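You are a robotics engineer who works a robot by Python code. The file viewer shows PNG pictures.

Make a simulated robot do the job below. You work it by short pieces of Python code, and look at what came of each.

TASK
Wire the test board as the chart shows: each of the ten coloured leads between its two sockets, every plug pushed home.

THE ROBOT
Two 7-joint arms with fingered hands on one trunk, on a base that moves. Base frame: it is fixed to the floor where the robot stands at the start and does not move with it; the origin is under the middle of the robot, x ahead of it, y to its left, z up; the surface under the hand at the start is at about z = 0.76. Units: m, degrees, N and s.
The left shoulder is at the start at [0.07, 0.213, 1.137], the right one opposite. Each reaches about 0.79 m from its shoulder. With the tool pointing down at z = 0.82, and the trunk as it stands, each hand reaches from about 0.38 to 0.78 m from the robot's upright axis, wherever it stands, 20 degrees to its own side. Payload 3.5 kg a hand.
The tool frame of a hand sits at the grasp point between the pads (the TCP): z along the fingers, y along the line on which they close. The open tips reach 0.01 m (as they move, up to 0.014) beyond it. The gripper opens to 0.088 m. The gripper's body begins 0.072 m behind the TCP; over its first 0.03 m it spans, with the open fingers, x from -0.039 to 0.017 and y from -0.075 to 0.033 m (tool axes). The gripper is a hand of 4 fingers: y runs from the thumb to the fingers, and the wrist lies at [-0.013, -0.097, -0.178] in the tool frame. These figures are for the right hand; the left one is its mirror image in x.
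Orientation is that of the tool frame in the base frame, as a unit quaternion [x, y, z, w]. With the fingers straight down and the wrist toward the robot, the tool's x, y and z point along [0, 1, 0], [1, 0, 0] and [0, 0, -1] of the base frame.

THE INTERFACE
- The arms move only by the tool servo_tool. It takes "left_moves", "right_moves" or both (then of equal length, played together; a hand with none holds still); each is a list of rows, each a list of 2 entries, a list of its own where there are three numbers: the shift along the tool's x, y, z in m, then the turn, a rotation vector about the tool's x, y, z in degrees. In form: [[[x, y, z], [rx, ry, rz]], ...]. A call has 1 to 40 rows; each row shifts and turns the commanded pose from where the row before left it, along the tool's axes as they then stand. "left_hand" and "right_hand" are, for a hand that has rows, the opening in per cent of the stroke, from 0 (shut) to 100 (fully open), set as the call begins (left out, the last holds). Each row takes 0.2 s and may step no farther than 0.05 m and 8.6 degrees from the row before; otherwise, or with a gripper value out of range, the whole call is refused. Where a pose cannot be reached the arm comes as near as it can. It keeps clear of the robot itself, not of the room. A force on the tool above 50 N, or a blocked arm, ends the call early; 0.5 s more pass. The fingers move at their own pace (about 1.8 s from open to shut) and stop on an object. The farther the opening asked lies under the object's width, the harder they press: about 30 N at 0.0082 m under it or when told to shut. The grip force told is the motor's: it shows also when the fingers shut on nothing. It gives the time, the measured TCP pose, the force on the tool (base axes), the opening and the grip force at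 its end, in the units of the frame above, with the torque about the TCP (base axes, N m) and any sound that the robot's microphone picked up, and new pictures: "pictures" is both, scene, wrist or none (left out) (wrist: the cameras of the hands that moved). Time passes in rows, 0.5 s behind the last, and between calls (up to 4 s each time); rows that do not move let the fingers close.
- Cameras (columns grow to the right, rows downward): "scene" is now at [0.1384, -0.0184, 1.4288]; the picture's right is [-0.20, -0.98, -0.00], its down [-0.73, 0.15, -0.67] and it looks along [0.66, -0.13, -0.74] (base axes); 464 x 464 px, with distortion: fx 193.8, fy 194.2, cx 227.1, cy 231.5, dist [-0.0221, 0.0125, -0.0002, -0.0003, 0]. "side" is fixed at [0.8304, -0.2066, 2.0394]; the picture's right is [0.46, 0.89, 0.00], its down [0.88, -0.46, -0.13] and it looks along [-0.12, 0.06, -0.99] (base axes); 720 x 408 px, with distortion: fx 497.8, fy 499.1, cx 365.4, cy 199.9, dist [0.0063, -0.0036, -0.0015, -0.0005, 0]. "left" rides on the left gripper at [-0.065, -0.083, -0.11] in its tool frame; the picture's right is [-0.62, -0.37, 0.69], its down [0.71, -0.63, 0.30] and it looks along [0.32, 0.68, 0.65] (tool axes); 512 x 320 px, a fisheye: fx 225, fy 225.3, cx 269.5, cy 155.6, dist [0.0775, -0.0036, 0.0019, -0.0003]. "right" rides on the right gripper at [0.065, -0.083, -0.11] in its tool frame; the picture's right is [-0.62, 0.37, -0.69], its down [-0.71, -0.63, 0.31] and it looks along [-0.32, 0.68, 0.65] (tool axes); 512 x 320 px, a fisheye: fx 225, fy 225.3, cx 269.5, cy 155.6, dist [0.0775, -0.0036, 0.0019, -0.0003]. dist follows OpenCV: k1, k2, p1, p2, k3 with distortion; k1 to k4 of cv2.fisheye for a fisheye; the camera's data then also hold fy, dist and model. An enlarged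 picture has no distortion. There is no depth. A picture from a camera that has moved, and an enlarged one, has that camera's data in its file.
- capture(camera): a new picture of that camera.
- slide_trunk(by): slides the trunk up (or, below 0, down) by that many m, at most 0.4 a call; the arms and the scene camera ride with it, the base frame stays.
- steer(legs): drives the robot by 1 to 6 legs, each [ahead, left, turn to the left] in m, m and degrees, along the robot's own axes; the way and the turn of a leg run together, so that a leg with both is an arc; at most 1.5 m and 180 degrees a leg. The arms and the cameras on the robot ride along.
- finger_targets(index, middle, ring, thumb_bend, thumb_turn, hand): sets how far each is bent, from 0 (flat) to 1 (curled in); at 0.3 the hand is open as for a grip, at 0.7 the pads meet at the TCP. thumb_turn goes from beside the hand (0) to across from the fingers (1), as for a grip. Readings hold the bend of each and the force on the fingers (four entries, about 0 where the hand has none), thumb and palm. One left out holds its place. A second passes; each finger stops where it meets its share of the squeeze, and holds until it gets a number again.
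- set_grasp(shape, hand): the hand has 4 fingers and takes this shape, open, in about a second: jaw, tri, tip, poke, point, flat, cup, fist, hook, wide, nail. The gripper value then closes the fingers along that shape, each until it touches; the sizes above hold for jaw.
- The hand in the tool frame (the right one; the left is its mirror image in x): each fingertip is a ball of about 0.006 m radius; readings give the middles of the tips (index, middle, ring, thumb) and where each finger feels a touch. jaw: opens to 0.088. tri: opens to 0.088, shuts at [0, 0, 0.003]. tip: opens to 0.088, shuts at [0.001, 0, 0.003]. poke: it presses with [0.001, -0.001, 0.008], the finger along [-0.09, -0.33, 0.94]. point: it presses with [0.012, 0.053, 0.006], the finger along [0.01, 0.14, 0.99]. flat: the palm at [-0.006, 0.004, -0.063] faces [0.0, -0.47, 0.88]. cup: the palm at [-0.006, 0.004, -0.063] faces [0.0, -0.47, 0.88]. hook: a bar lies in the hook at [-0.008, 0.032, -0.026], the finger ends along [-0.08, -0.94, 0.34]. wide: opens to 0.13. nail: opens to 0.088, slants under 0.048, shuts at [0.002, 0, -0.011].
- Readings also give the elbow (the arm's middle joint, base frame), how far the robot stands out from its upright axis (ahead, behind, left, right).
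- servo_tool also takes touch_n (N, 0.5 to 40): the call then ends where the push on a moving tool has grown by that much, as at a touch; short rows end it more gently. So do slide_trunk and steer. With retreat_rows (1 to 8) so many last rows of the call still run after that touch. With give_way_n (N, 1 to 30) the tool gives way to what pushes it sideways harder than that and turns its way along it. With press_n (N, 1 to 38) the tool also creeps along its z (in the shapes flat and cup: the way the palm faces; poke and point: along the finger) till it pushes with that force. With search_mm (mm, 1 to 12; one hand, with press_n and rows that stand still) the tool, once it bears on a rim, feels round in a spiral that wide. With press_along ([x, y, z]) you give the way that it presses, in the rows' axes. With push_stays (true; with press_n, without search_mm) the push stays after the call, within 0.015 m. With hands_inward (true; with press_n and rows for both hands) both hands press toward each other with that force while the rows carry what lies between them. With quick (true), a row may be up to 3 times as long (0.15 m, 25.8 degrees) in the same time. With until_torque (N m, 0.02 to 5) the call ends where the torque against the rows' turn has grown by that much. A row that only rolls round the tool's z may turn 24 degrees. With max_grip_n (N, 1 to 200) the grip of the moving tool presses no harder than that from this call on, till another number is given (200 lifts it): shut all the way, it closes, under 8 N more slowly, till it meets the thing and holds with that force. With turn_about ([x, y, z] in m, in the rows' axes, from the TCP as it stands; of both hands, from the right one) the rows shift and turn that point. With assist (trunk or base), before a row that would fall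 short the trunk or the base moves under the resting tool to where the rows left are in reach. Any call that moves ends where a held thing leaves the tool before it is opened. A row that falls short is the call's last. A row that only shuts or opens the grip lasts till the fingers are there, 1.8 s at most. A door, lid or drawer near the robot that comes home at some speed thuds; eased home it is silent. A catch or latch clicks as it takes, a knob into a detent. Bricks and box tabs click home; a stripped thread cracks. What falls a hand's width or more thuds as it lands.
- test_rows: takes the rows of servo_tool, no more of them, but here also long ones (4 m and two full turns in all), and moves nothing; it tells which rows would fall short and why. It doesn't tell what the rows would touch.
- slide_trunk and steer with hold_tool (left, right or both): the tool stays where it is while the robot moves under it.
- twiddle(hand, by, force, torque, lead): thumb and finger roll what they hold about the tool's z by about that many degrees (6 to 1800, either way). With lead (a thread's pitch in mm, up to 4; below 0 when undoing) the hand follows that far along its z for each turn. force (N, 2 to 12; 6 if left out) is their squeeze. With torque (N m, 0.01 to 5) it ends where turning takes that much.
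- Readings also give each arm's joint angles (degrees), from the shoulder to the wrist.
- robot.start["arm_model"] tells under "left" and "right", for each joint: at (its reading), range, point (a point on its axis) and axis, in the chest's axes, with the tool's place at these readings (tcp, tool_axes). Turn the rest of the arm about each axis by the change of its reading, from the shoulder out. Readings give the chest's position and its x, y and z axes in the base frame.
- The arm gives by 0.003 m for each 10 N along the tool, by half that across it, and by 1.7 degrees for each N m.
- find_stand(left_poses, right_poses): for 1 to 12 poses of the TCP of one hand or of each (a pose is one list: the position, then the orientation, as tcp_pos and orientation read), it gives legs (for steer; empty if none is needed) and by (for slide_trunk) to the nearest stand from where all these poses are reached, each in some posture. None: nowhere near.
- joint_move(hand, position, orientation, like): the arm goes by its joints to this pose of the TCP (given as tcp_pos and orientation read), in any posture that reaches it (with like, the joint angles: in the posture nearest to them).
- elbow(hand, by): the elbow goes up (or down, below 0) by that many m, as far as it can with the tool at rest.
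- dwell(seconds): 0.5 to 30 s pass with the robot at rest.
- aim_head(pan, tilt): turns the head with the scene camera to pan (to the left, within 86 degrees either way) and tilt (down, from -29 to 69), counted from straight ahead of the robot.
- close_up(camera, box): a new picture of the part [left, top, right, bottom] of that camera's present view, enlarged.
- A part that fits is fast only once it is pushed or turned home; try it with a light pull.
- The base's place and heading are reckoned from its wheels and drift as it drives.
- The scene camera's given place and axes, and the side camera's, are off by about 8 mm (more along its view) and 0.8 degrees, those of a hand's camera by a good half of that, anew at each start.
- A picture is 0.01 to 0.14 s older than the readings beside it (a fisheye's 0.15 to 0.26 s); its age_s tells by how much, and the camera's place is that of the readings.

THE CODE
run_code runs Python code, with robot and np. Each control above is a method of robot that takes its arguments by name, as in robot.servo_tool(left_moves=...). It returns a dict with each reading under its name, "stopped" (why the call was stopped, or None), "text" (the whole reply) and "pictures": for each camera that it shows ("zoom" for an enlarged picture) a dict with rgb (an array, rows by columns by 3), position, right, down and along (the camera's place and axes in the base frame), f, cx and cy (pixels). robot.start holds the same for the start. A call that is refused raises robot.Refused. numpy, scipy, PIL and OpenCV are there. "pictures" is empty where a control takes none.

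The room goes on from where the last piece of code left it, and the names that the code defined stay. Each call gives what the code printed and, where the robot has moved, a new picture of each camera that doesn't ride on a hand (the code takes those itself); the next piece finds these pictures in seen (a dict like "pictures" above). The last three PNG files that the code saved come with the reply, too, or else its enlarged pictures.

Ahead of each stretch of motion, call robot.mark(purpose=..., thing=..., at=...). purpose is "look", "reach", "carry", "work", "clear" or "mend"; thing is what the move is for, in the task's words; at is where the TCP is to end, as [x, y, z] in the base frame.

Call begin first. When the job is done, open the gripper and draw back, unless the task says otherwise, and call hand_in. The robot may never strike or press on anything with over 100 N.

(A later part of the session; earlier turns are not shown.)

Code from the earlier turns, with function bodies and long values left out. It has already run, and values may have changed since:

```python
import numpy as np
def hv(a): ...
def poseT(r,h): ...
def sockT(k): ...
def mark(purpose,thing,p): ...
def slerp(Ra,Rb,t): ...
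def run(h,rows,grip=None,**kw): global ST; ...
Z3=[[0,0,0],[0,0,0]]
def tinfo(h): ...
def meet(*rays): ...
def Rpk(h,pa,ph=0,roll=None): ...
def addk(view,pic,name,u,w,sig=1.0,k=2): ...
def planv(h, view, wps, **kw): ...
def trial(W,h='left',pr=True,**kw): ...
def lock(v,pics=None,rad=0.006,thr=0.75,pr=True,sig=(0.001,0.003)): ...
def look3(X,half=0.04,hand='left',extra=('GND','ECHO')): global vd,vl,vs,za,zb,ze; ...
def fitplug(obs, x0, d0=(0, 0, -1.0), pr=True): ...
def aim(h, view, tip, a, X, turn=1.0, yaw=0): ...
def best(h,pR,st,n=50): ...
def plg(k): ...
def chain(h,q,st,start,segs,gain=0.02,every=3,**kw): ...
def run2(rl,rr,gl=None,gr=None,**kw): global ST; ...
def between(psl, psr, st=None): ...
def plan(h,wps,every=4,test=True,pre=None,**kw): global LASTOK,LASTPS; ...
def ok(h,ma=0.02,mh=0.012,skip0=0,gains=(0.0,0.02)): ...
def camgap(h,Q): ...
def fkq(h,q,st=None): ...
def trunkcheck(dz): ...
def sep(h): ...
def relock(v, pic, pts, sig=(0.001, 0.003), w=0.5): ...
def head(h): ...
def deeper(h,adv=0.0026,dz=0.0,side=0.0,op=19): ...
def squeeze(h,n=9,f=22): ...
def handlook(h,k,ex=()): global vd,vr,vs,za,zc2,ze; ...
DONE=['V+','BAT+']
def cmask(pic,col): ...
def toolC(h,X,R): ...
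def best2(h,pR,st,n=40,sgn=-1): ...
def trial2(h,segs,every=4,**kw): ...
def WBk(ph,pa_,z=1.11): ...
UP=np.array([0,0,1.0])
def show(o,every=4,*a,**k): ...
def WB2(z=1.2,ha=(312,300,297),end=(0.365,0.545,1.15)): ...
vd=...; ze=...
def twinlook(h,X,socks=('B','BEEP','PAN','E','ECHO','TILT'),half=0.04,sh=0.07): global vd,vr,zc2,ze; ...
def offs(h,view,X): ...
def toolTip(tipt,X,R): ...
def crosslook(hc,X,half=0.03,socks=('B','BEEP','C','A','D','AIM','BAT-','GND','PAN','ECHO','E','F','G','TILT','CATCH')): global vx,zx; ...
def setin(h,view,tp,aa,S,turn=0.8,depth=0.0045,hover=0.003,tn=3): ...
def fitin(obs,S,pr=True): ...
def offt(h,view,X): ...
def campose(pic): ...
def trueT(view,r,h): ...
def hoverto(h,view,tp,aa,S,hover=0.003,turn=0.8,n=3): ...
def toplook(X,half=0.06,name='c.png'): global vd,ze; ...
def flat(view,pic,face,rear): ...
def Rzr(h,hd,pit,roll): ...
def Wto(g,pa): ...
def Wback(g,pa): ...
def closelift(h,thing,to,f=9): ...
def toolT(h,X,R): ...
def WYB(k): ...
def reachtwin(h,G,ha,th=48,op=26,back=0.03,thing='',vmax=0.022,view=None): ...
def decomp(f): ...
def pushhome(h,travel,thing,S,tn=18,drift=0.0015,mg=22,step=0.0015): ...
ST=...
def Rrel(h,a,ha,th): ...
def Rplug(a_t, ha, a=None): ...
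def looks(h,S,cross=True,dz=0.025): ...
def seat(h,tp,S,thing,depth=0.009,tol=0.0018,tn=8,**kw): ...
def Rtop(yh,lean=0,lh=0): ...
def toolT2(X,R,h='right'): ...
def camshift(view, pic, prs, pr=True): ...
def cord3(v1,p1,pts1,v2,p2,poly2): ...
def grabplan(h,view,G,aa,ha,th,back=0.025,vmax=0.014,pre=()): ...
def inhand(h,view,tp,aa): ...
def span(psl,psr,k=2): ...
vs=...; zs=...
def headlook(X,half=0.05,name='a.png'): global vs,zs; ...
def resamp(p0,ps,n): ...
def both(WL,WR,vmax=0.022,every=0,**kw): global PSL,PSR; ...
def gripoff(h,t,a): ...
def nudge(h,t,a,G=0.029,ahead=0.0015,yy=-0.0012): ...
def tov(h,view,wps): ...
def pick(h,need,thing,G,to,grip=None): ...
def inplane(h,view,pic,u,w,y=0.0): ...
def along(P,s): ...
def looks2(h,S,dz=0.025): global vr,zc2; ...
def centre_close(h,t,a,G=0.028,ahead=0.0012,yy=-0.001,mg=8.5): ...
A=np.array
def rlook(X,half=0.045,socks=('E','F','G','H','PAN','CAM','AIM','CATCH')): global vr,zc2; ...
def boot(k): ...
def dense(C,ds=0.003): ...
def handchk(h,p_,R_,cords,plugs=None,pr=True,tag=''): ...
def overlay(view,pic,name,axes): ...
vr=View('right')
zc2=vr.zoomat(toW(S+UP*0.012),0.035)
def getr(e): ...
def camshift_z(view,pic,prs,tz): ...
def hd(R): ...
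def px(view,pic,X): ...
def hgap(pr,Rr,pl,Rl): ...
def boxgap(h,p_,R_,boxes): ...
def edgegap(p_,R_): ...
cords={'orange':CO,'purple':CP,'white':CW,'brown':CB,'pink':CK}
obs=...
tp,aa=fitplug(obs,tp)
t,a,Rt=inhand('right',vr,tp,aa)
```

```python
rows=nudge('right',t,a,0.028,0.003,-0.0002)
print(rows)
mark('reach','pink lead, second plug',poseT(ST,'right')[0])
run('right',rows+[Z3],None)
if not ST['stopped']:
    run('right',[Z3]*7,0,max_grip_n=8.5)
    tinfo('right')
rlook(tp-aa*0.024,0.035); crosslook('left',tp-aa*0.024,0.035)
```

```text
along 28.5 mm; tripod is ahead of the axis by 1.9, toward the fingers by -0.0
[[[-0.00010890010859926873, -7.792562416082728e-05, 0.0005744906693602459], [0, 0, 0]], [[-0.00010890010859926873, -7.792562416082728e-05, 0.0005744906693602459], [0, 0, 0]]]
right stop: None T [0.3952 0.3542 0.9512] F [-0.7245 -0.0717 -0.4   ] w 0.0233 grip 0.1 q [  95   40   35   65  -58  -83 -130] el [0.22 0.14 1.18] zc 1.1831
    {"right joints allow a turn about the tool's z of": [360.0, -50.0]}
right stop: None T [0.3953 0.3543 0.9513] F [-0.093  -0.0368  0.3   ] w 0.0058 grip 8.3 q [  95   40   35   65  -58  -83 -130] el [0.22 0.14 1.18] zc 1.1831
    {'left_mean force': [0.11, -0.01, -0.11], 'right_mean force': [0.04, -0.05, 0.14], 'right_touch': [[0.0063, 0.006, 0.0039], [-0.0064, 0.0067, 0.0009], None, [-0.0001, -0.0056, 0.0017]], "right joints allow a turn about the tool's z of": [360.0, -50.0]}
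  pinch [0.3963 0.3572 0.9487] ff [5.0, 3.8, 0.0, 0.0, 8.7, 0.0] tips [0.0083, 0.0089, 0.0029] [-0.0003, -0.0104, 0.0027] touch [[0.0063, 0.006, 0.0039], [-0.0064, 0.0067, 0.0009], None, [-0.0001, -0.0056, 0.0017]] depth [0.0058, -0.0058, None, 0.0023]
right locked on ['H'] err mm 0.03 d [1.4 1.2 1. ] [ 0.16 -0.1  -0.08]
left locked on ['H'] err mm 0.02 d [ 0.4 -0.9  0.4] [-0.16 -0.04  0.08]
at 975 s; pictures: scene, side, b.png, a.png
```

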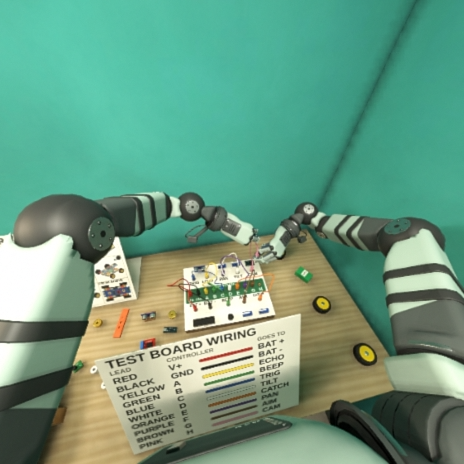

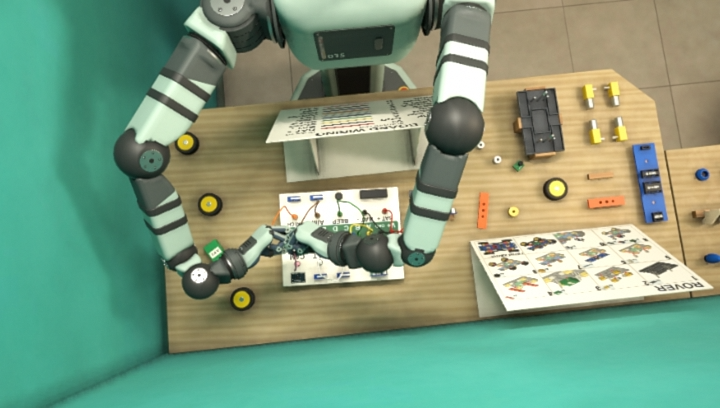

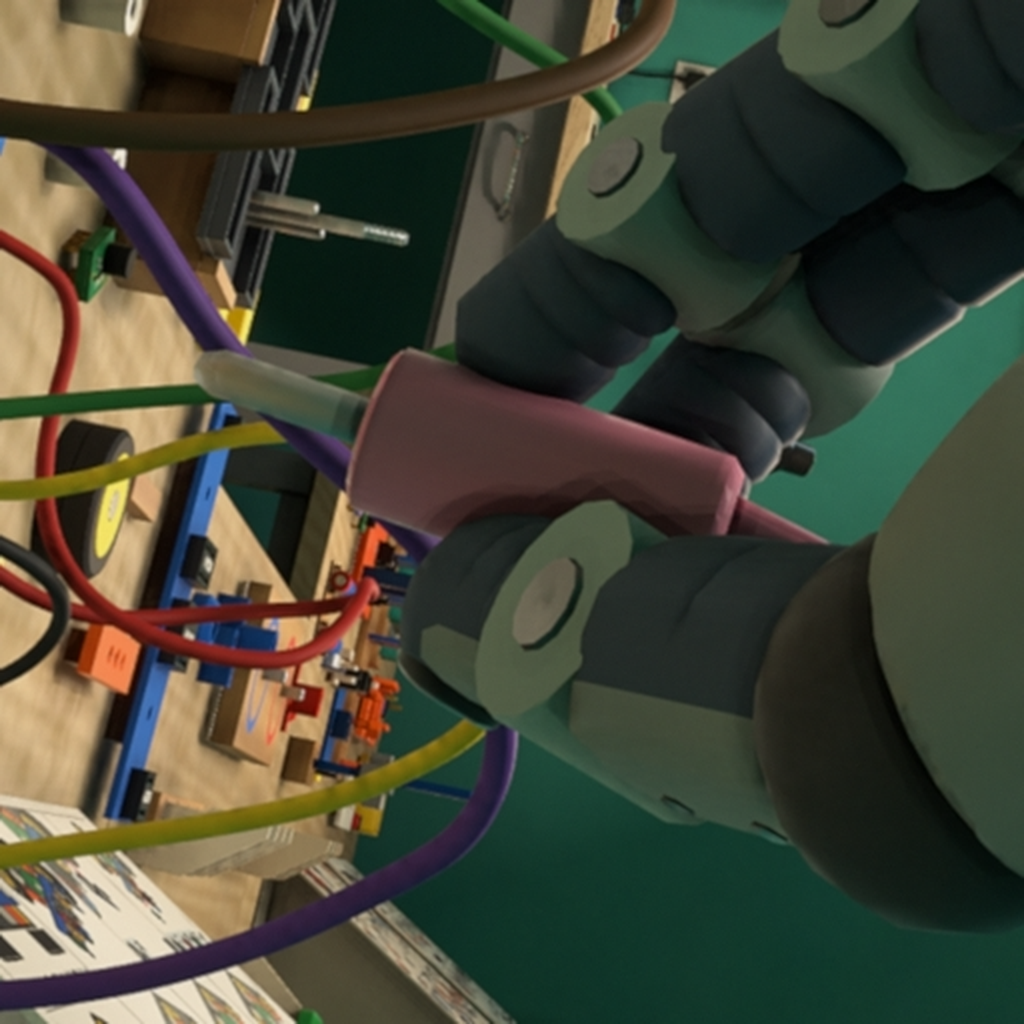

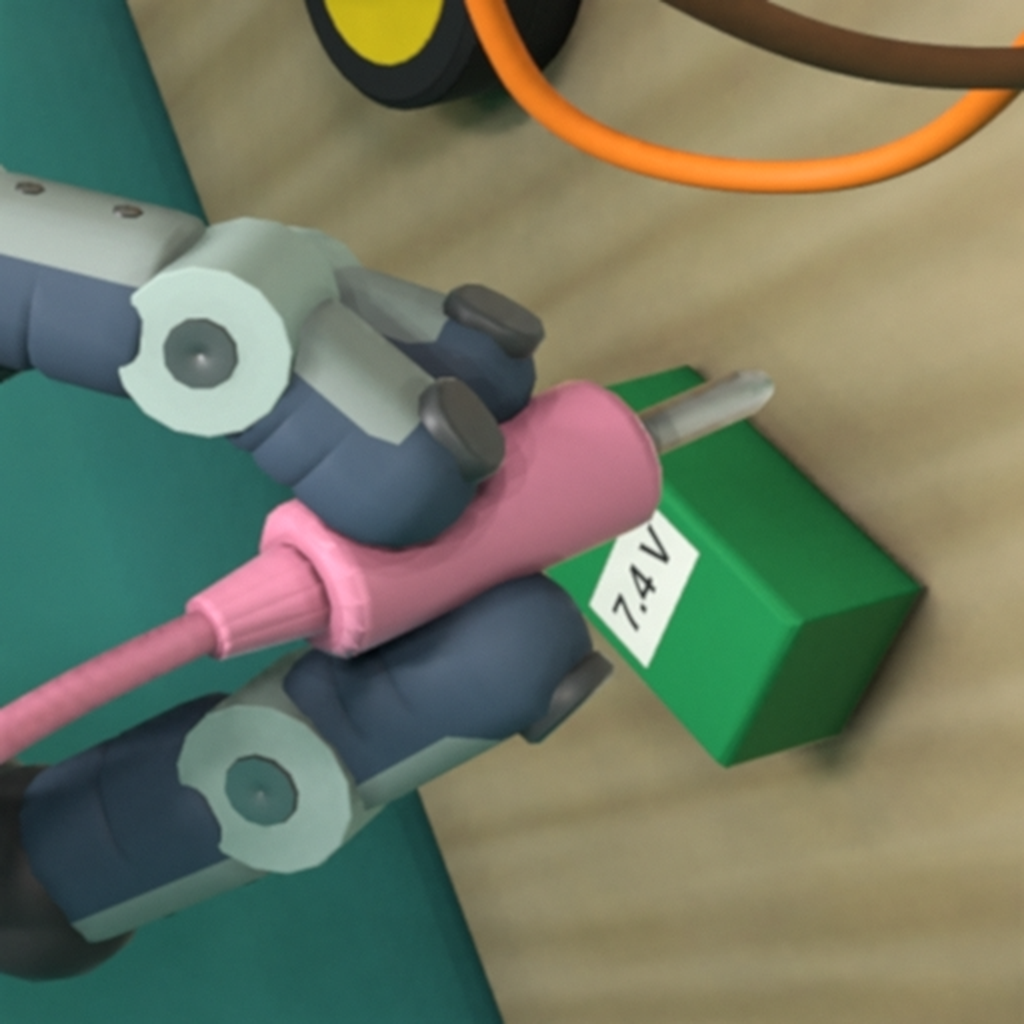

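```python
vr.d=np.r_[A([1.6,0.6,0.9])*1e-3,np.radians([0.1,-0.03,-0.11])]; vx.d=np.r_[A([-0.3,-0.8,0])*1e-3,np.radians([-0.12,0.02,-0.06])]
obs=[(vr,zc2,'tip',198,372),(vr,zc2,'face',377,420),(vr,zc2,'rear',722,522),(vx,zx,'tip',772,383),(vx,zx,'boot',207,626),(vx,zx,'rear',312,580)]
tp,aa=fitplug(obs,tp)
tR,aR,Rt=inhand('right',vr,tp,aa)
print(gripoff('right',tR,aR))
overlay(vr,zc2,'b.png',[(tp,aa,(0,255,0))]); overlay(vx,zx,'a.png',[(tp,aa,(0,255,0))])
SH=sockT('H'); print(SH,DONE)
for k in ['G','F','E','CAM','AIM','PAN','CATCH','TILT']: print(k,sockT(k))
for k,c in cords.items(): print(k,np.round(A(c),3).tolist())
print(poseT(ST,'left'),poseT(ST,'right'))
```

```text
plug tip [0.3919 0.3582 0.9236] dir [-0.11   0.099 -0.989] tilt 8.5 heading 138 max res mm 0.58
in tool [ 0.0222 -0.0017  0.0189] [ 0.7342 -0.0914  0.6727] th 47.7
along 27.5 mm; tripod is ahead of the axis by 3.5, toward the fingers by -1.2
(np.float64(0.027504301162546974), np.float64(0.0035156738385427287), np.float64(-0.0011532345117638229))
[0.3756 0.3331 0.7975] ['V+', 'BAT+', 'BAT-', 'GND', 'A', 'ECHO', 'B', 'BEEP', 'TRIG', 'C', 'D', 'TILT', 'E', 'CATCH', 'PAN', 'F', 'G', 'AIM', 'CAM']
G [0.3765 0.3611 0.7975]
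F [0.3775 0.389  0.7975]
E [0.3784 0.417  0.7975]
CAM [0.438  0.3449 0.7975]
AIM [0.324  0.4049 0.7975]
PAN [0.4419 0.4569 0.7975]
CATCH [0.3221 0.3489 0.7975]
TILT [0.4399 0.4009 0.7975]
orange [[0.377, 0.417, 0.835], [0.376, 0.416, 0.851], [0.373, 0.411, 0.868], [0.37, 0.401, 0.88], [0.369, 0.388, 0.885], [0.368, 0.373, 0.885], [0.369, 0.356, 0.885], [0.371, 0.322, 0.886], [0.364, 0.312, 0.892], [0.352, 0.309, 0.902], [0.339, 0.314, 0.912], [0.33, 0.318, 0.905], [0.318, 0.326, 0.901], [0.307, 0.334, 0.894], [0.303, 0.338, 0.889], [0.311, 0.342, 0.875], [0.319, 0.346, 0.85], [0.322, 0.349, 0.832]]
purple [[0.376, 0.389, 0.835], [0.379, 0.389, 0.852], [0.373, 0.389, 0.878], [0.369, 0.386, 0.9], [0.372, 0.388, 0.909], [0.383, 0.395, 0.915], [0.392, 0.403, 0.93], [0.399, 0.409, 0.944], [0.407, 0.419, 0.951], [0.416, 0.43, 0.951], [0.423, 0.439, 0.945], [0.432, 0.449, 0.932], [0.441, 0.458, 0.91], [0.446, 0.463, 0.885], [0.445, 0.461, 0.866], [0.443, 0.458, 0.849], [0.443, 0.457, 0.828]]
white [[0.378, 0.445, 0.835], [0.385, 0.447, 0.87], [0.41, 0.452, 0.885], [0.44, 0.458, 0.89], [0.47, 0.455, 0.89], [0.487, 0.435, 0.89], [0.478, 0.41, 0.885], [0.455, 0.4, 0.865], [0.44, 0.401, 0.835]]
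brown [[0.376, 0.36, 0.829], [0.377, 0.362, 0.85], [0.377, 0.362, 0.875], [0.376, 0.364, 0.901], [0.371, 0.37, 0.925], [0.362, 0.378, 0.945], [0.351, 0.385, 0.952], [0.339, 0.393, 0.951], [0.328, 0.401, 0.946], [0.321, 0.405, 0.935], [0.315, 0.411, 0.921], [0.308, 0.418, 0.909], [0.304, 0.418, 0.893], [0.309, 0.413, 0.884], [0.316, 0.407, 0.873], [0.321, 0.406, 0.86], [0.323, 0.405, 0.846], [0.323, 0.404, 0.83]]
pink [[0.438, 0.345, 0.832], [0.444, 0.343, 0.854], [0.447, 0.349, 0.868], [0.448, 0.355, 0.886], [0.447, 0.358, 0.909], [0.448, 0.36, 0.932], [0.45, 0.36, 0.948], [0.451, 0.361, 0.959]]
(array([0.414 , 0.373 , 1.0272]), array([[ 0.4392, -0.8274,  0.3501],
       [-0.5453, -0.5552, -0.628 ],
       [ 0.714 ,  0.0849, -0.695 ]])) (array([0.3953, 0.3543, 0.9513]), array([[-0.42  , -0.8907,  0.1739],
       [-0.5161,  0.3921,  0.7615],
       [-0.7465,  0.23  , -0.6244]]))
at 975 s; pictures: b.png, a.png
```

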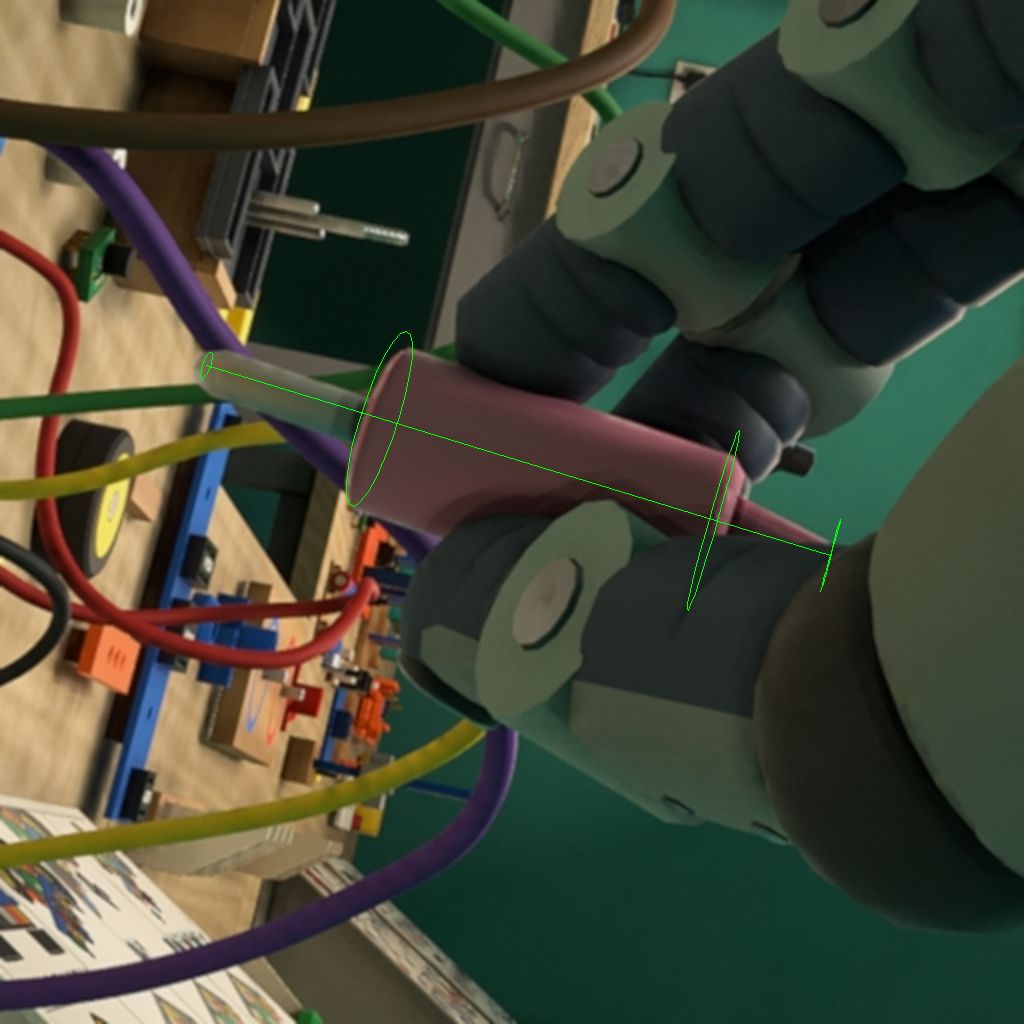

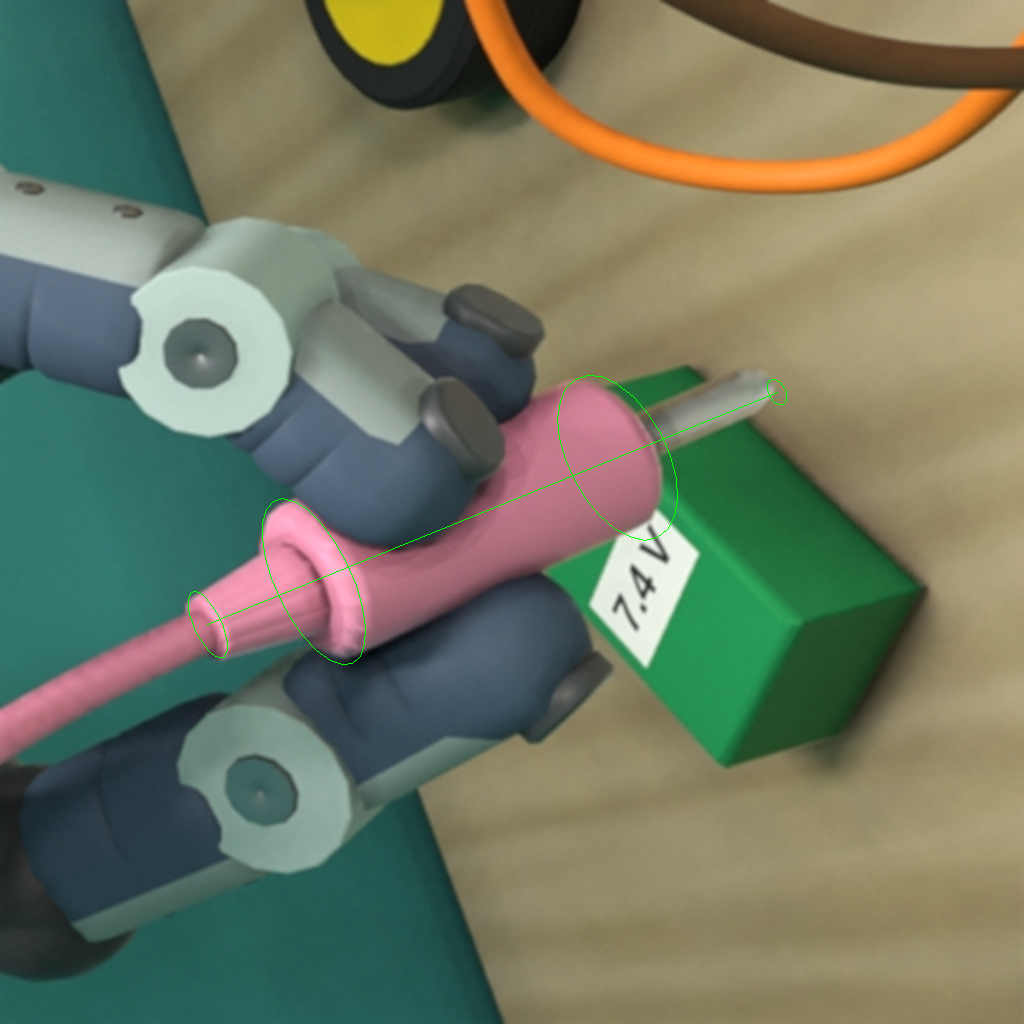

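```python
pl,Rl=poseT(ST,'left')
rowsL=plan('left',[(pl-hv(304)*0.05+UP*0.002,Rl)],pre=[(pl,Rl)]*3,vmax=0.015,every=0); psL=LASTPS; print(ok('left'))
pt0,Rt0=trueT(vr,ST,'right')
for ha in (78,86,94):
    Rh=Rplug(aR,ha)
    print('--- heading',ha)
    for X in [A([0.412,0.318,0.89]),A([0.412,0.315,0.86]),A([0.412,0.315,0.83]),A([0.395,0.326,0.809]),SH+UP*0.008,SH-UP*0.0135]:
        w=toolTip(tR,X,Rh)
        handchk('right',w[0],w[1],{k:cords[k] for k in cords},tag=str(np.round(X,3)))
```

```text
gain 0.0 arm 0.143 chart @2 hand 0.153 chart @8 maxerr 0.000 end q [ 124  -11    7   81  -67  -20 -108]
gain 0.02 arm 0.143 chart @2 hand 0.153 chart @8 maxerr 0.000 end q [ 121    3   28   87  -41  -31 -122]
9 rows: every row is in reach
True
--- heading 78
[0.412 0.318 0.89 ] 
[0.412 0.315 0.86 ] 
[0.412 0.315 0.83 ] 
[0.395 0.326 0.809] orange -5 at [0.371 0.323 0.886] (tool [-0.026  0.028 -0.039]) len 15
[0.376 0.333 0.806] G 13 | orange -8 at [0.352 0.309 0.902] (tool [-0.027  0.022 -0.067]) len 24
[0.376 0.333 0.784] G 7 | orange 2 at [0.363 0.312 0.892] (tool [-0.041  0.014 -0.071]) len 0
--- heading 86
[0.412 0.318 0.89 ] 
[0.412 0.315 0.86 ] 
[0.412 0.315 0.83 ] 
[0.395 0.326 0.809] orange -3 at [0.371 0.323 0.886] (tool [-0.028  0.029 -0.036]) len 12
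[0.376 0.333 0.806] G 14 | orange -4 at [0.354 0.309 0.9  ] (tool [-0.028  0.024 -0.063]) len 18
[0.376 0.333 0.784] G 8 | orange 2 at [0.363 0.312 0.892] (tool [-0.041  0.017 -0.07 ]) len 0
--- heading 94
[0.412 0.318 0.89 ] 
[0.412 0.315 0.86 ] 
[0.412 0.315 0.83 ] 
[0.395 0.326 0.809] orange -0 at [0.369 0.32  0.887] (tool [-0.029  0.031 -0.036]) len 6
[0.376 0.333 0.806] G 15 | orange -0 at [0.357 0.31  0.898] (tool [-0.029  0.025 -0.059]) len 6
[0.376 0.333 0.784] G 9 | orange 3 at [0.363 0.312 0.892] (tool [-0.042  0.02  -0.069]) len 0
at 975 s; pictures: scene, side
```

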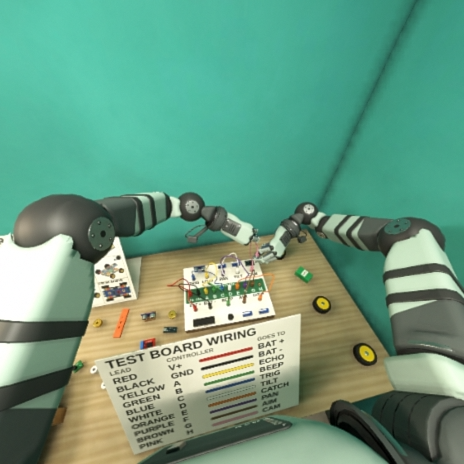

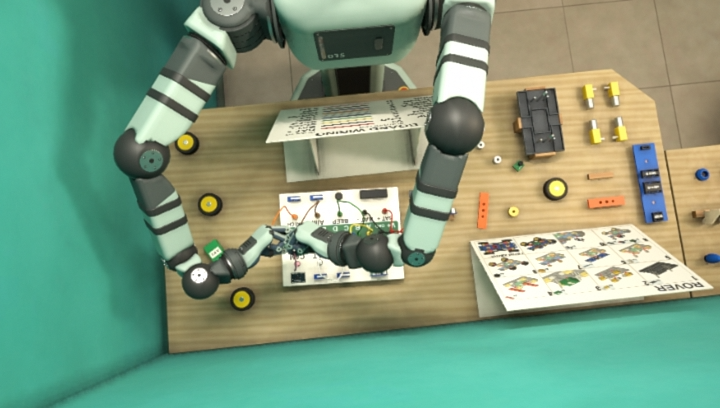

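```python
pt0,Rt0=trueT(vr,ST,'right')
def pathH(ha):
    Rh=Rplug(aR,ha)
    W=[toolTip(tR,A([0.408,0.332,0.912]),slerp(Rt0,Rh,0.4)),toolTip(tR,A([0.412,0.318,0.885]),slerp(Rt0,Rh,0.8)),toolTip(tR,A([0.41,0.315,0.83]),Rh),toolTip(tR,A([0.394,0.325,0.808]),Rh),toolTip(tR,SH+UP*0.007,Rh)]
    return W
for ha in (90,94):
    W=pathH(ha)
    rowsR=plan('right',tov('right',vr,W),vmax=0.018,every=0); psR=LASTPS
    print(ha,ok('right'))
for i,(p_,R_) in enumerate(psR):
    handchk('right',p_,R_,cords,tag='%d %s'%(i,np.round(p_,3)))
print(between([psL[-1]]*len(psR),psR))
```

```text
gain 0.0 arm 0.050 chart @9 hand 0.026 plugs @12 maxerr 0.000 end q [  73   29   43   37  -53 -102 -152]
gain 0.02 arm 0.052 chart @9 hand 0.026 plugs @12 maxerr 0.000 end q [  75   29   40   39  -50 -100 -156]
13 rows: every row is in reach
90 True
gain 0.0 arm 0.046 chart @9 hand 0.025 plugs @10 maxerr 0.004 end q [  74   27   42   35  -48 -106 -158]
gain 0.02 arm 0.046 chart @9 hand 0.025 plugs @10 maxerr 0.004 end q [  74   27   41   36  -46 -105 -160]
13 rows: every row is in reach
NOT RUN: margins too small or out of reach
94 False
0 [0.397 0.351 0.951] 
1 [0.403 0.343 0.948] 
2 [0.409 0.333 0.943] 
3 [0.411 0.325 0.934] 
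4 [0.412 0.319 0.922] 
5 [0.413 0.316 0.908] 
6 [0.412 0.315 0.891] 
7 [0.411 0.315 0.875] 
8 [0.41  0.314 0.858] 
9 [0.403 0.319 0.844] 
10 [0.391 0.326 0.835] orange 1 at [0.369 0.32  0.887] (tool [-0.033  0.026 -0.038]) len 0
11 [0.379 0.331 0.833] orange 3 at [0.359 0.311 0.896] (tool [-0.031  0.026 -0.057]) len 0
12 [0.375 0.332 0.833] orange -0 at [0.357 0.31  0.898] (tool [-0.032  0.024 -0.06 ]) len 3
arms apart 0.049 @0
0.04908298706505491
at 975 s; pictures: scene, side
```

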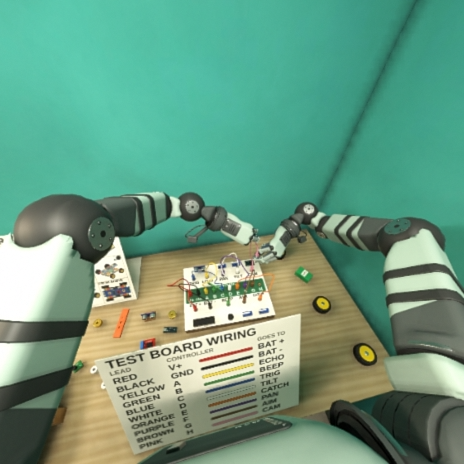

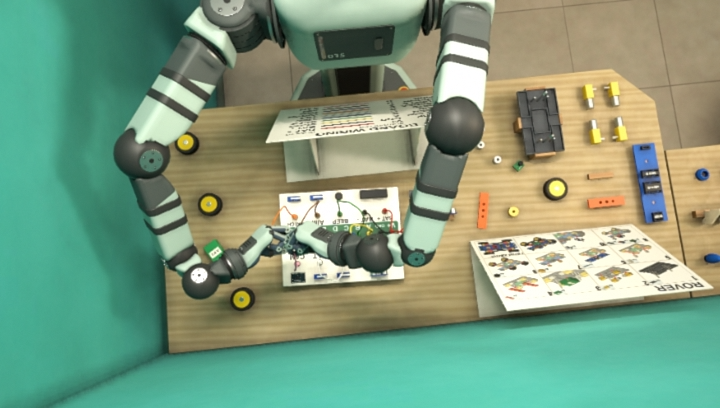

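```python
W=pathH(86)
WR=tov('right',vr,W)
rowsR=plan('right',WR,vmax=0.016,every=0); psR=LASTPS
if ok('right'):
    mark('clear','pink lead',psL[-1][0])
    run('left',rowsL,30)
    tinfo('right')
    if not ST['stopped']:
        rowsR=plan('right',WR,vmax=0.016,every=0,test=False)
        mark('carry','pink lead, plug to socket H',WR[-1][0])
        run('right',rowsR+[Z3]*2)
        tinfo('right')
        rlook(SH+UP*0.018,0.035); crosslook('left',SH+UP*0.018,0.035); toplook(SH+UP*0.02,0.07,'c.png')
```

```text
gain 0.0 arm 0.058 chart @9 hand 0.024 plugs @12 maxerr 0.000 end q [  73   30   43   38  -59 -100 -145]
gain 0.02 arm 0.065 chart @9 hand 0.024 plugs @12 maxerr 0.000 end q [  76   31   37   42  -53  -95 -152]
13 rows: every row is in reach
left stop: None T [0.3859 0.4141 1.0298] F [ 0.2964 -0.2053  0.    ] w 0.0278 grip 0.0 q [ 125  -12    7   83  -68  -19 -109] el [0.24 0.68 1.32] zc 1.1831
    {'right_touch': [[0.0057, 0.0057, 0.0036], [-0.0061, 0.0059, 0.0005], None, [-0.0003, -0.0059, 0.0018]], "left joints allow a turn about the tool's z of": [20.0, -120.0]}
  pinch [0.3961 0.3572 0.9486] ff [4.9, 3.7, 0.1, 0.1, 8.6, 0.1] tips [0.0083, 0.0089, 0.0029] [-0.0003, -0.0104, 0.0027] touch [[0.0057, 0.0057, 0.0036], [-0.0061, 0.0059, 0.0005], None, [-0.0003, -0.0059, 0.0018]] depth [0.0052, -0.0056, None, 0.0023]
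gain 0.0 arm 0.057 chart @9 hand 0.024 plugs @12 maxerr 0.000 end q [  72   30   43   38  -59 -100 -145]
gain 0.02 arm 0.065 chart @9 hand 0.024 plugs @12 maxerr 0.000 end q [  76   30   38   42  -53  -95 -152]
right stop: None T [0.3757 0.3325 0.8328] F [ 0.3738  0.6858 -0.4   ] w 0.0063 grip 8.7 q [  75   31   39   41  -61  -96 -144] el [0.23 0.18 1.1 ] zc 1.1831
    {'left_mean force': [0.13, -0.43, -0.3], 'right_mean force': [0.38, 0.14, -0.11], 'right_touch': [[0.0064, 0.0061, 0.0052], [-0.0057, 0.0058, 0.0002], None, [0.0, -0.0049, 0.0016]], "right joints allow a turn about the tool's z of": [360.0, -20.0]}
  pinch [0.3763 0.3353 0.8301] ff [4.6, 3.1, 0.0, 0.1, 7.8, 0.0] tips [0.0072, 0.0082, 0.0042] [-0.0001, -0.0095, 0.0016] touch [[0.0064, 0.0061, 0.0052], [-0.0057, 0.0058, 0.0002], None, [0.0, -0.0049, 0.0016]] depth [0.0077, -0.0045, None, 0.0015]
right no sockets
left no sockets
side no sockets
at 981 s; pictures: scene, side, b.png, a.png, c.png
```

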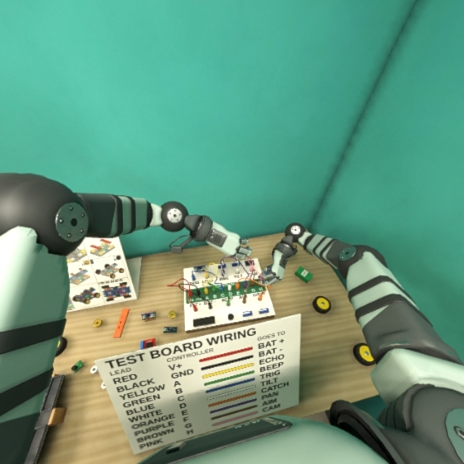

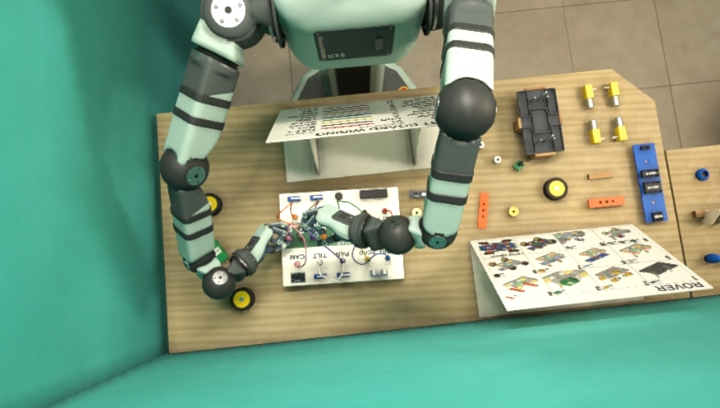

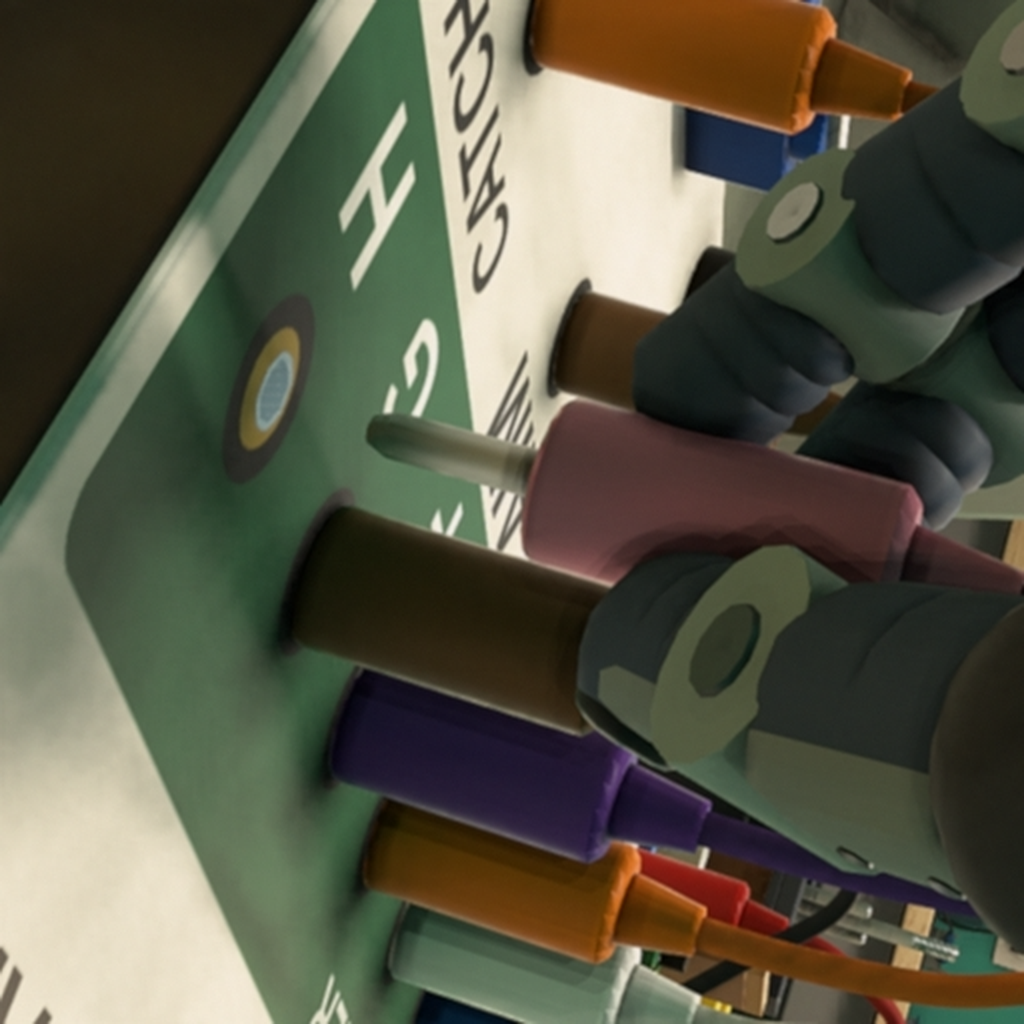

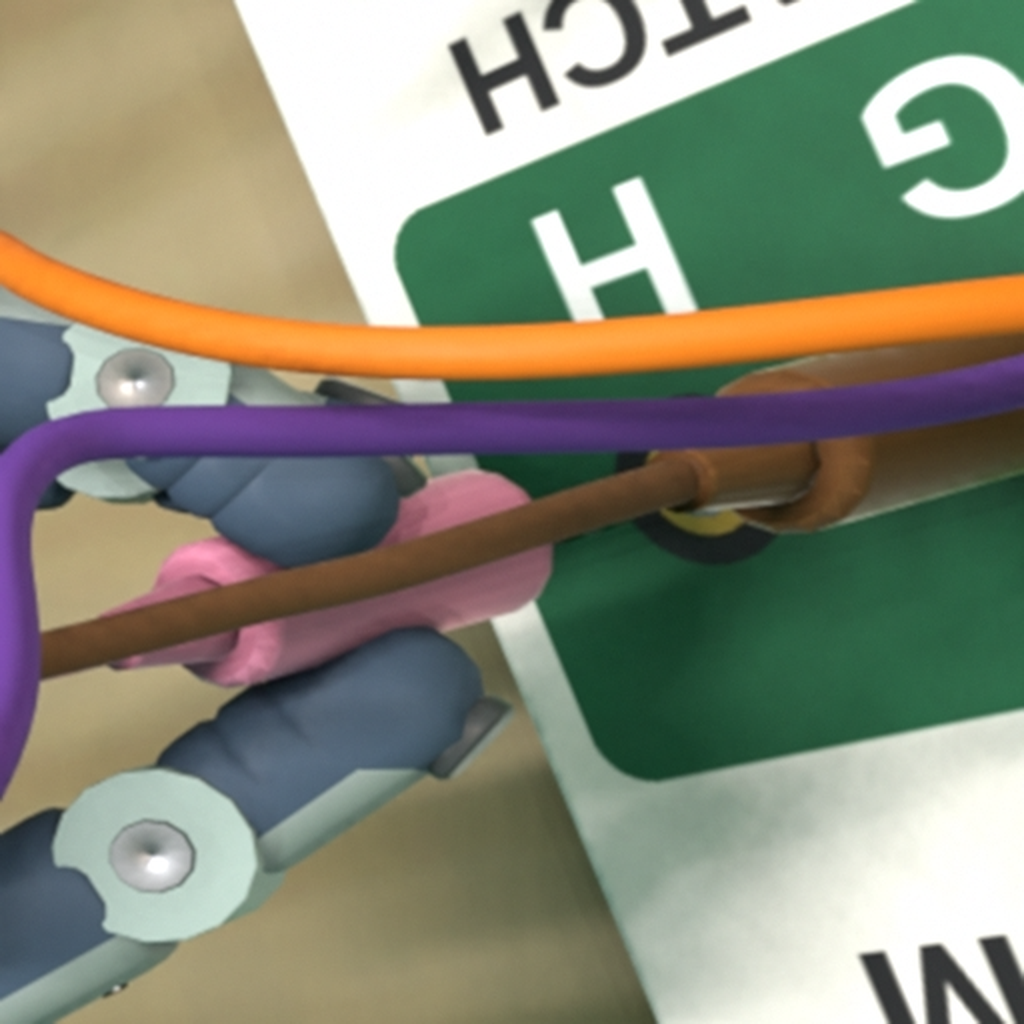

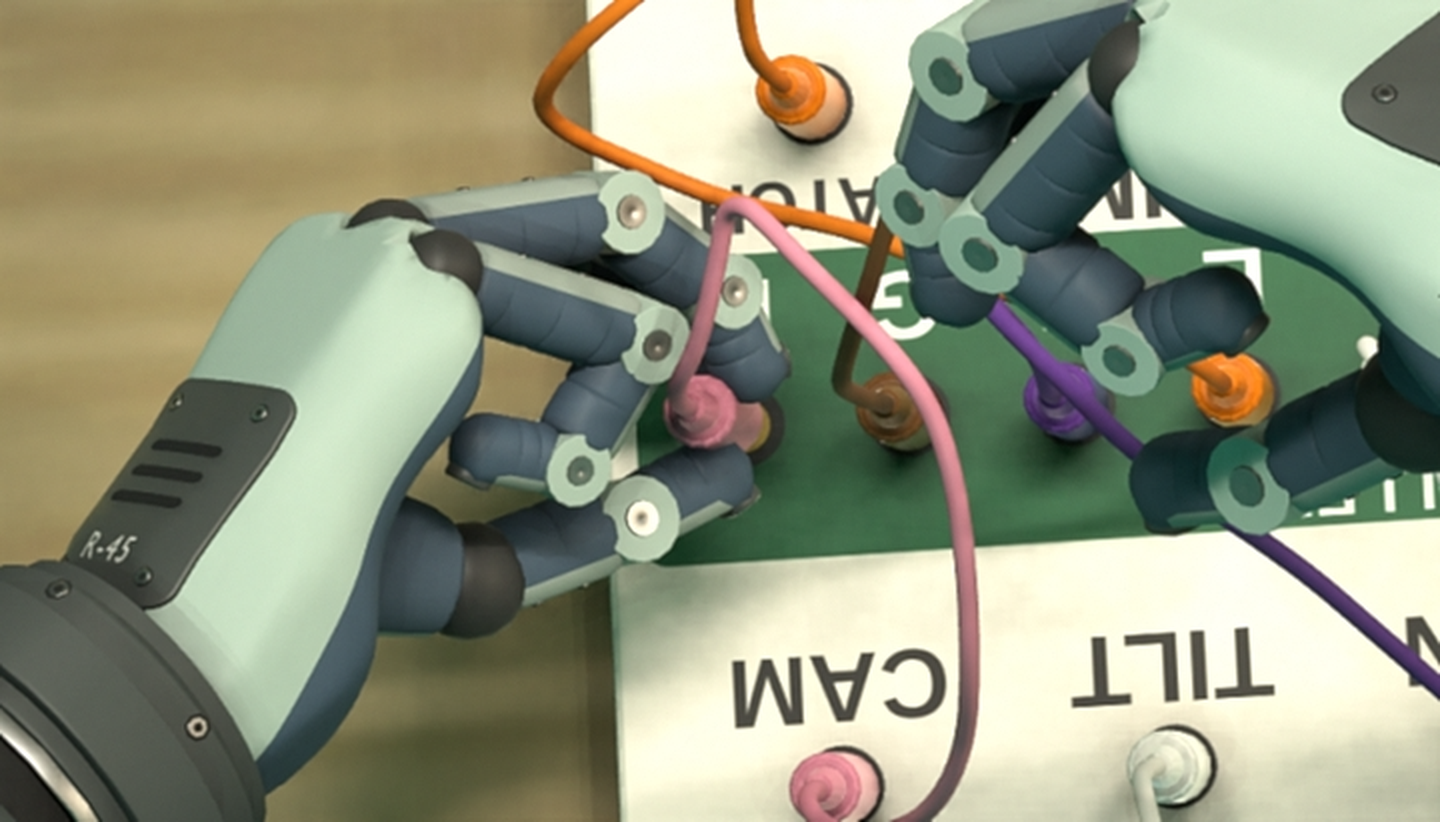

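```python
print(px(vr,zc2,SH),px(vx,zx,SH),px(vd,ze,SH),px(vd,ze,sockT('G')),px(vd,ze,sockT('CAM')),px(vd,ze,sockT('TILT')),px(vd,ze,sockT('CATCH')))
relock(vr,zc2,{'H':(268,389)})
relock(vx,zx,{'H':(701,478)})
headlook(SH+UP*0.02,0.04,'d.png')
```

```text
[302.6 423.9] [653.9 487.6] [742.9 426. ] [908.2 415.4] [842.7 789.1] [1175.2  767.7] [810.8 103.5]
relock right [1.3 0.7 2.7] [ 0.16 -0.02 -0.09] {'H': [0.1, 0.2]}
relock left [-0.6 -0.9  0.9] [-0.25  0.12 -0.02] {'H': [0.3, -0.3]}
scene no sockets
at 981 s; pictures: d.png
```

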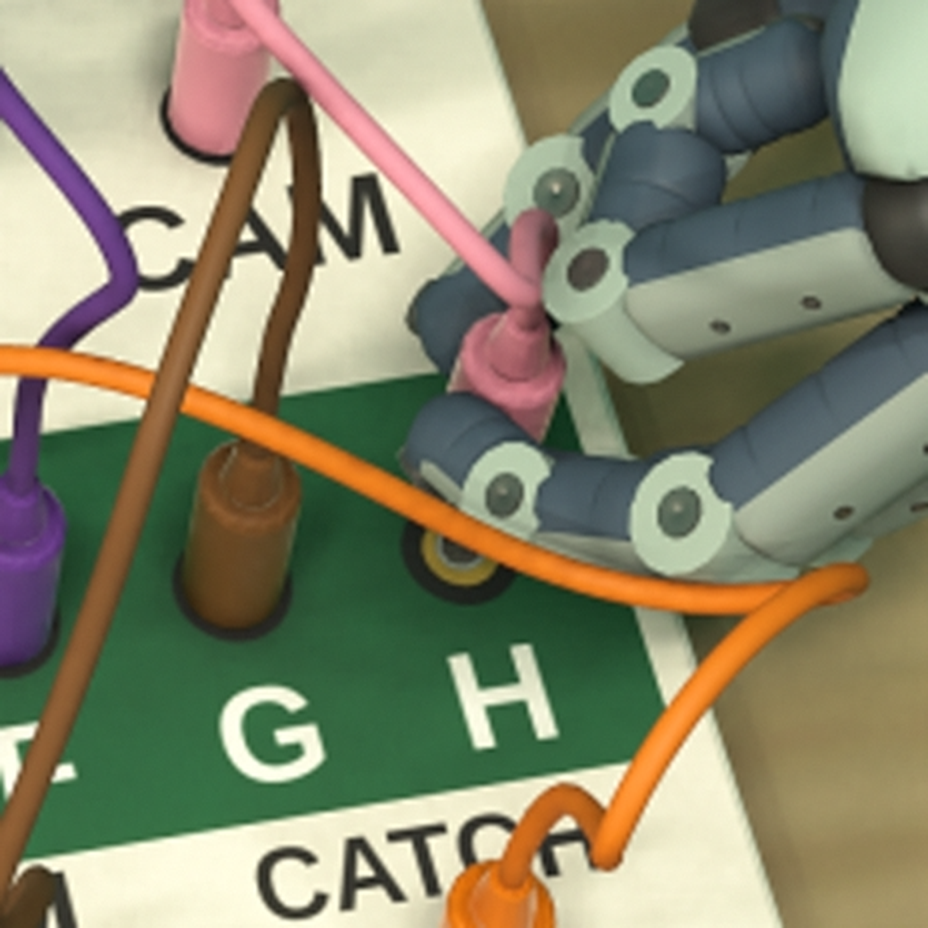

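```python
print(px(vs,zs,SH),px(vs,zs,sockT('G')))
relock(vs,zs,{'H':(461,547),'G':(233,585)})
relock(vd,ze,{'H':(743,428),'CAM':(843,787),'TILT':(1175,767),'CATCH':(811,103)})
obs=[(vr,zc2,'tip',367,432),(vr,zc2,'face',548,475),(vr,zc2,'rear',900,567),(vx,zx,'rear',218,613),(vs,zs,'rear',515,359),(vs,zs,'boot',522,325),(vd,ze,'rear',699,411)]
tp,aa=fitplug(obs,SH+UP*0.007)
print((tp-SH)*1000)
t,a,Rt=inhand('right',vr,tp,aa)
overlay(vr,zc2,'b.png',[(tp,aa,(0,255,0))]); overlay(vx,zx,'a.png',[(tp,aa,(0,255,0))]); overlay(vs,zs,'c.png',[(tp,aa,(0,255,0))])
```

```text
[460.7 548.6] [232.1 584.9]
relock scene [0. 0. 0.] [ 0.03 -0.02 -0.06] {'H': [0.1, 0.5], 'G': [-0.4, -0.8]}
relock side [0.1 0.  0.4] [-0.01 -0.   -0.02] {'H': [0.6, -2.3], 'CAM': [0.5, 1.7], 'TILT': [0.8, 0.2], 'CATCH': [0.3, 0.3]}
plug tip [0.3772 0.3313 0.8062] dir [ 0.054 -0.042 -0.998] tilt 3.9 heading -38 max res mm 0.57
[ 1.6059 -1.7311  8.688 ]
in tool [ 0.0217 -0.0035  0.0183] [ 0.7486 -0.1484  0.6462] th 49.7
at 981 s; pictures: b.png, a.png, c.png
```

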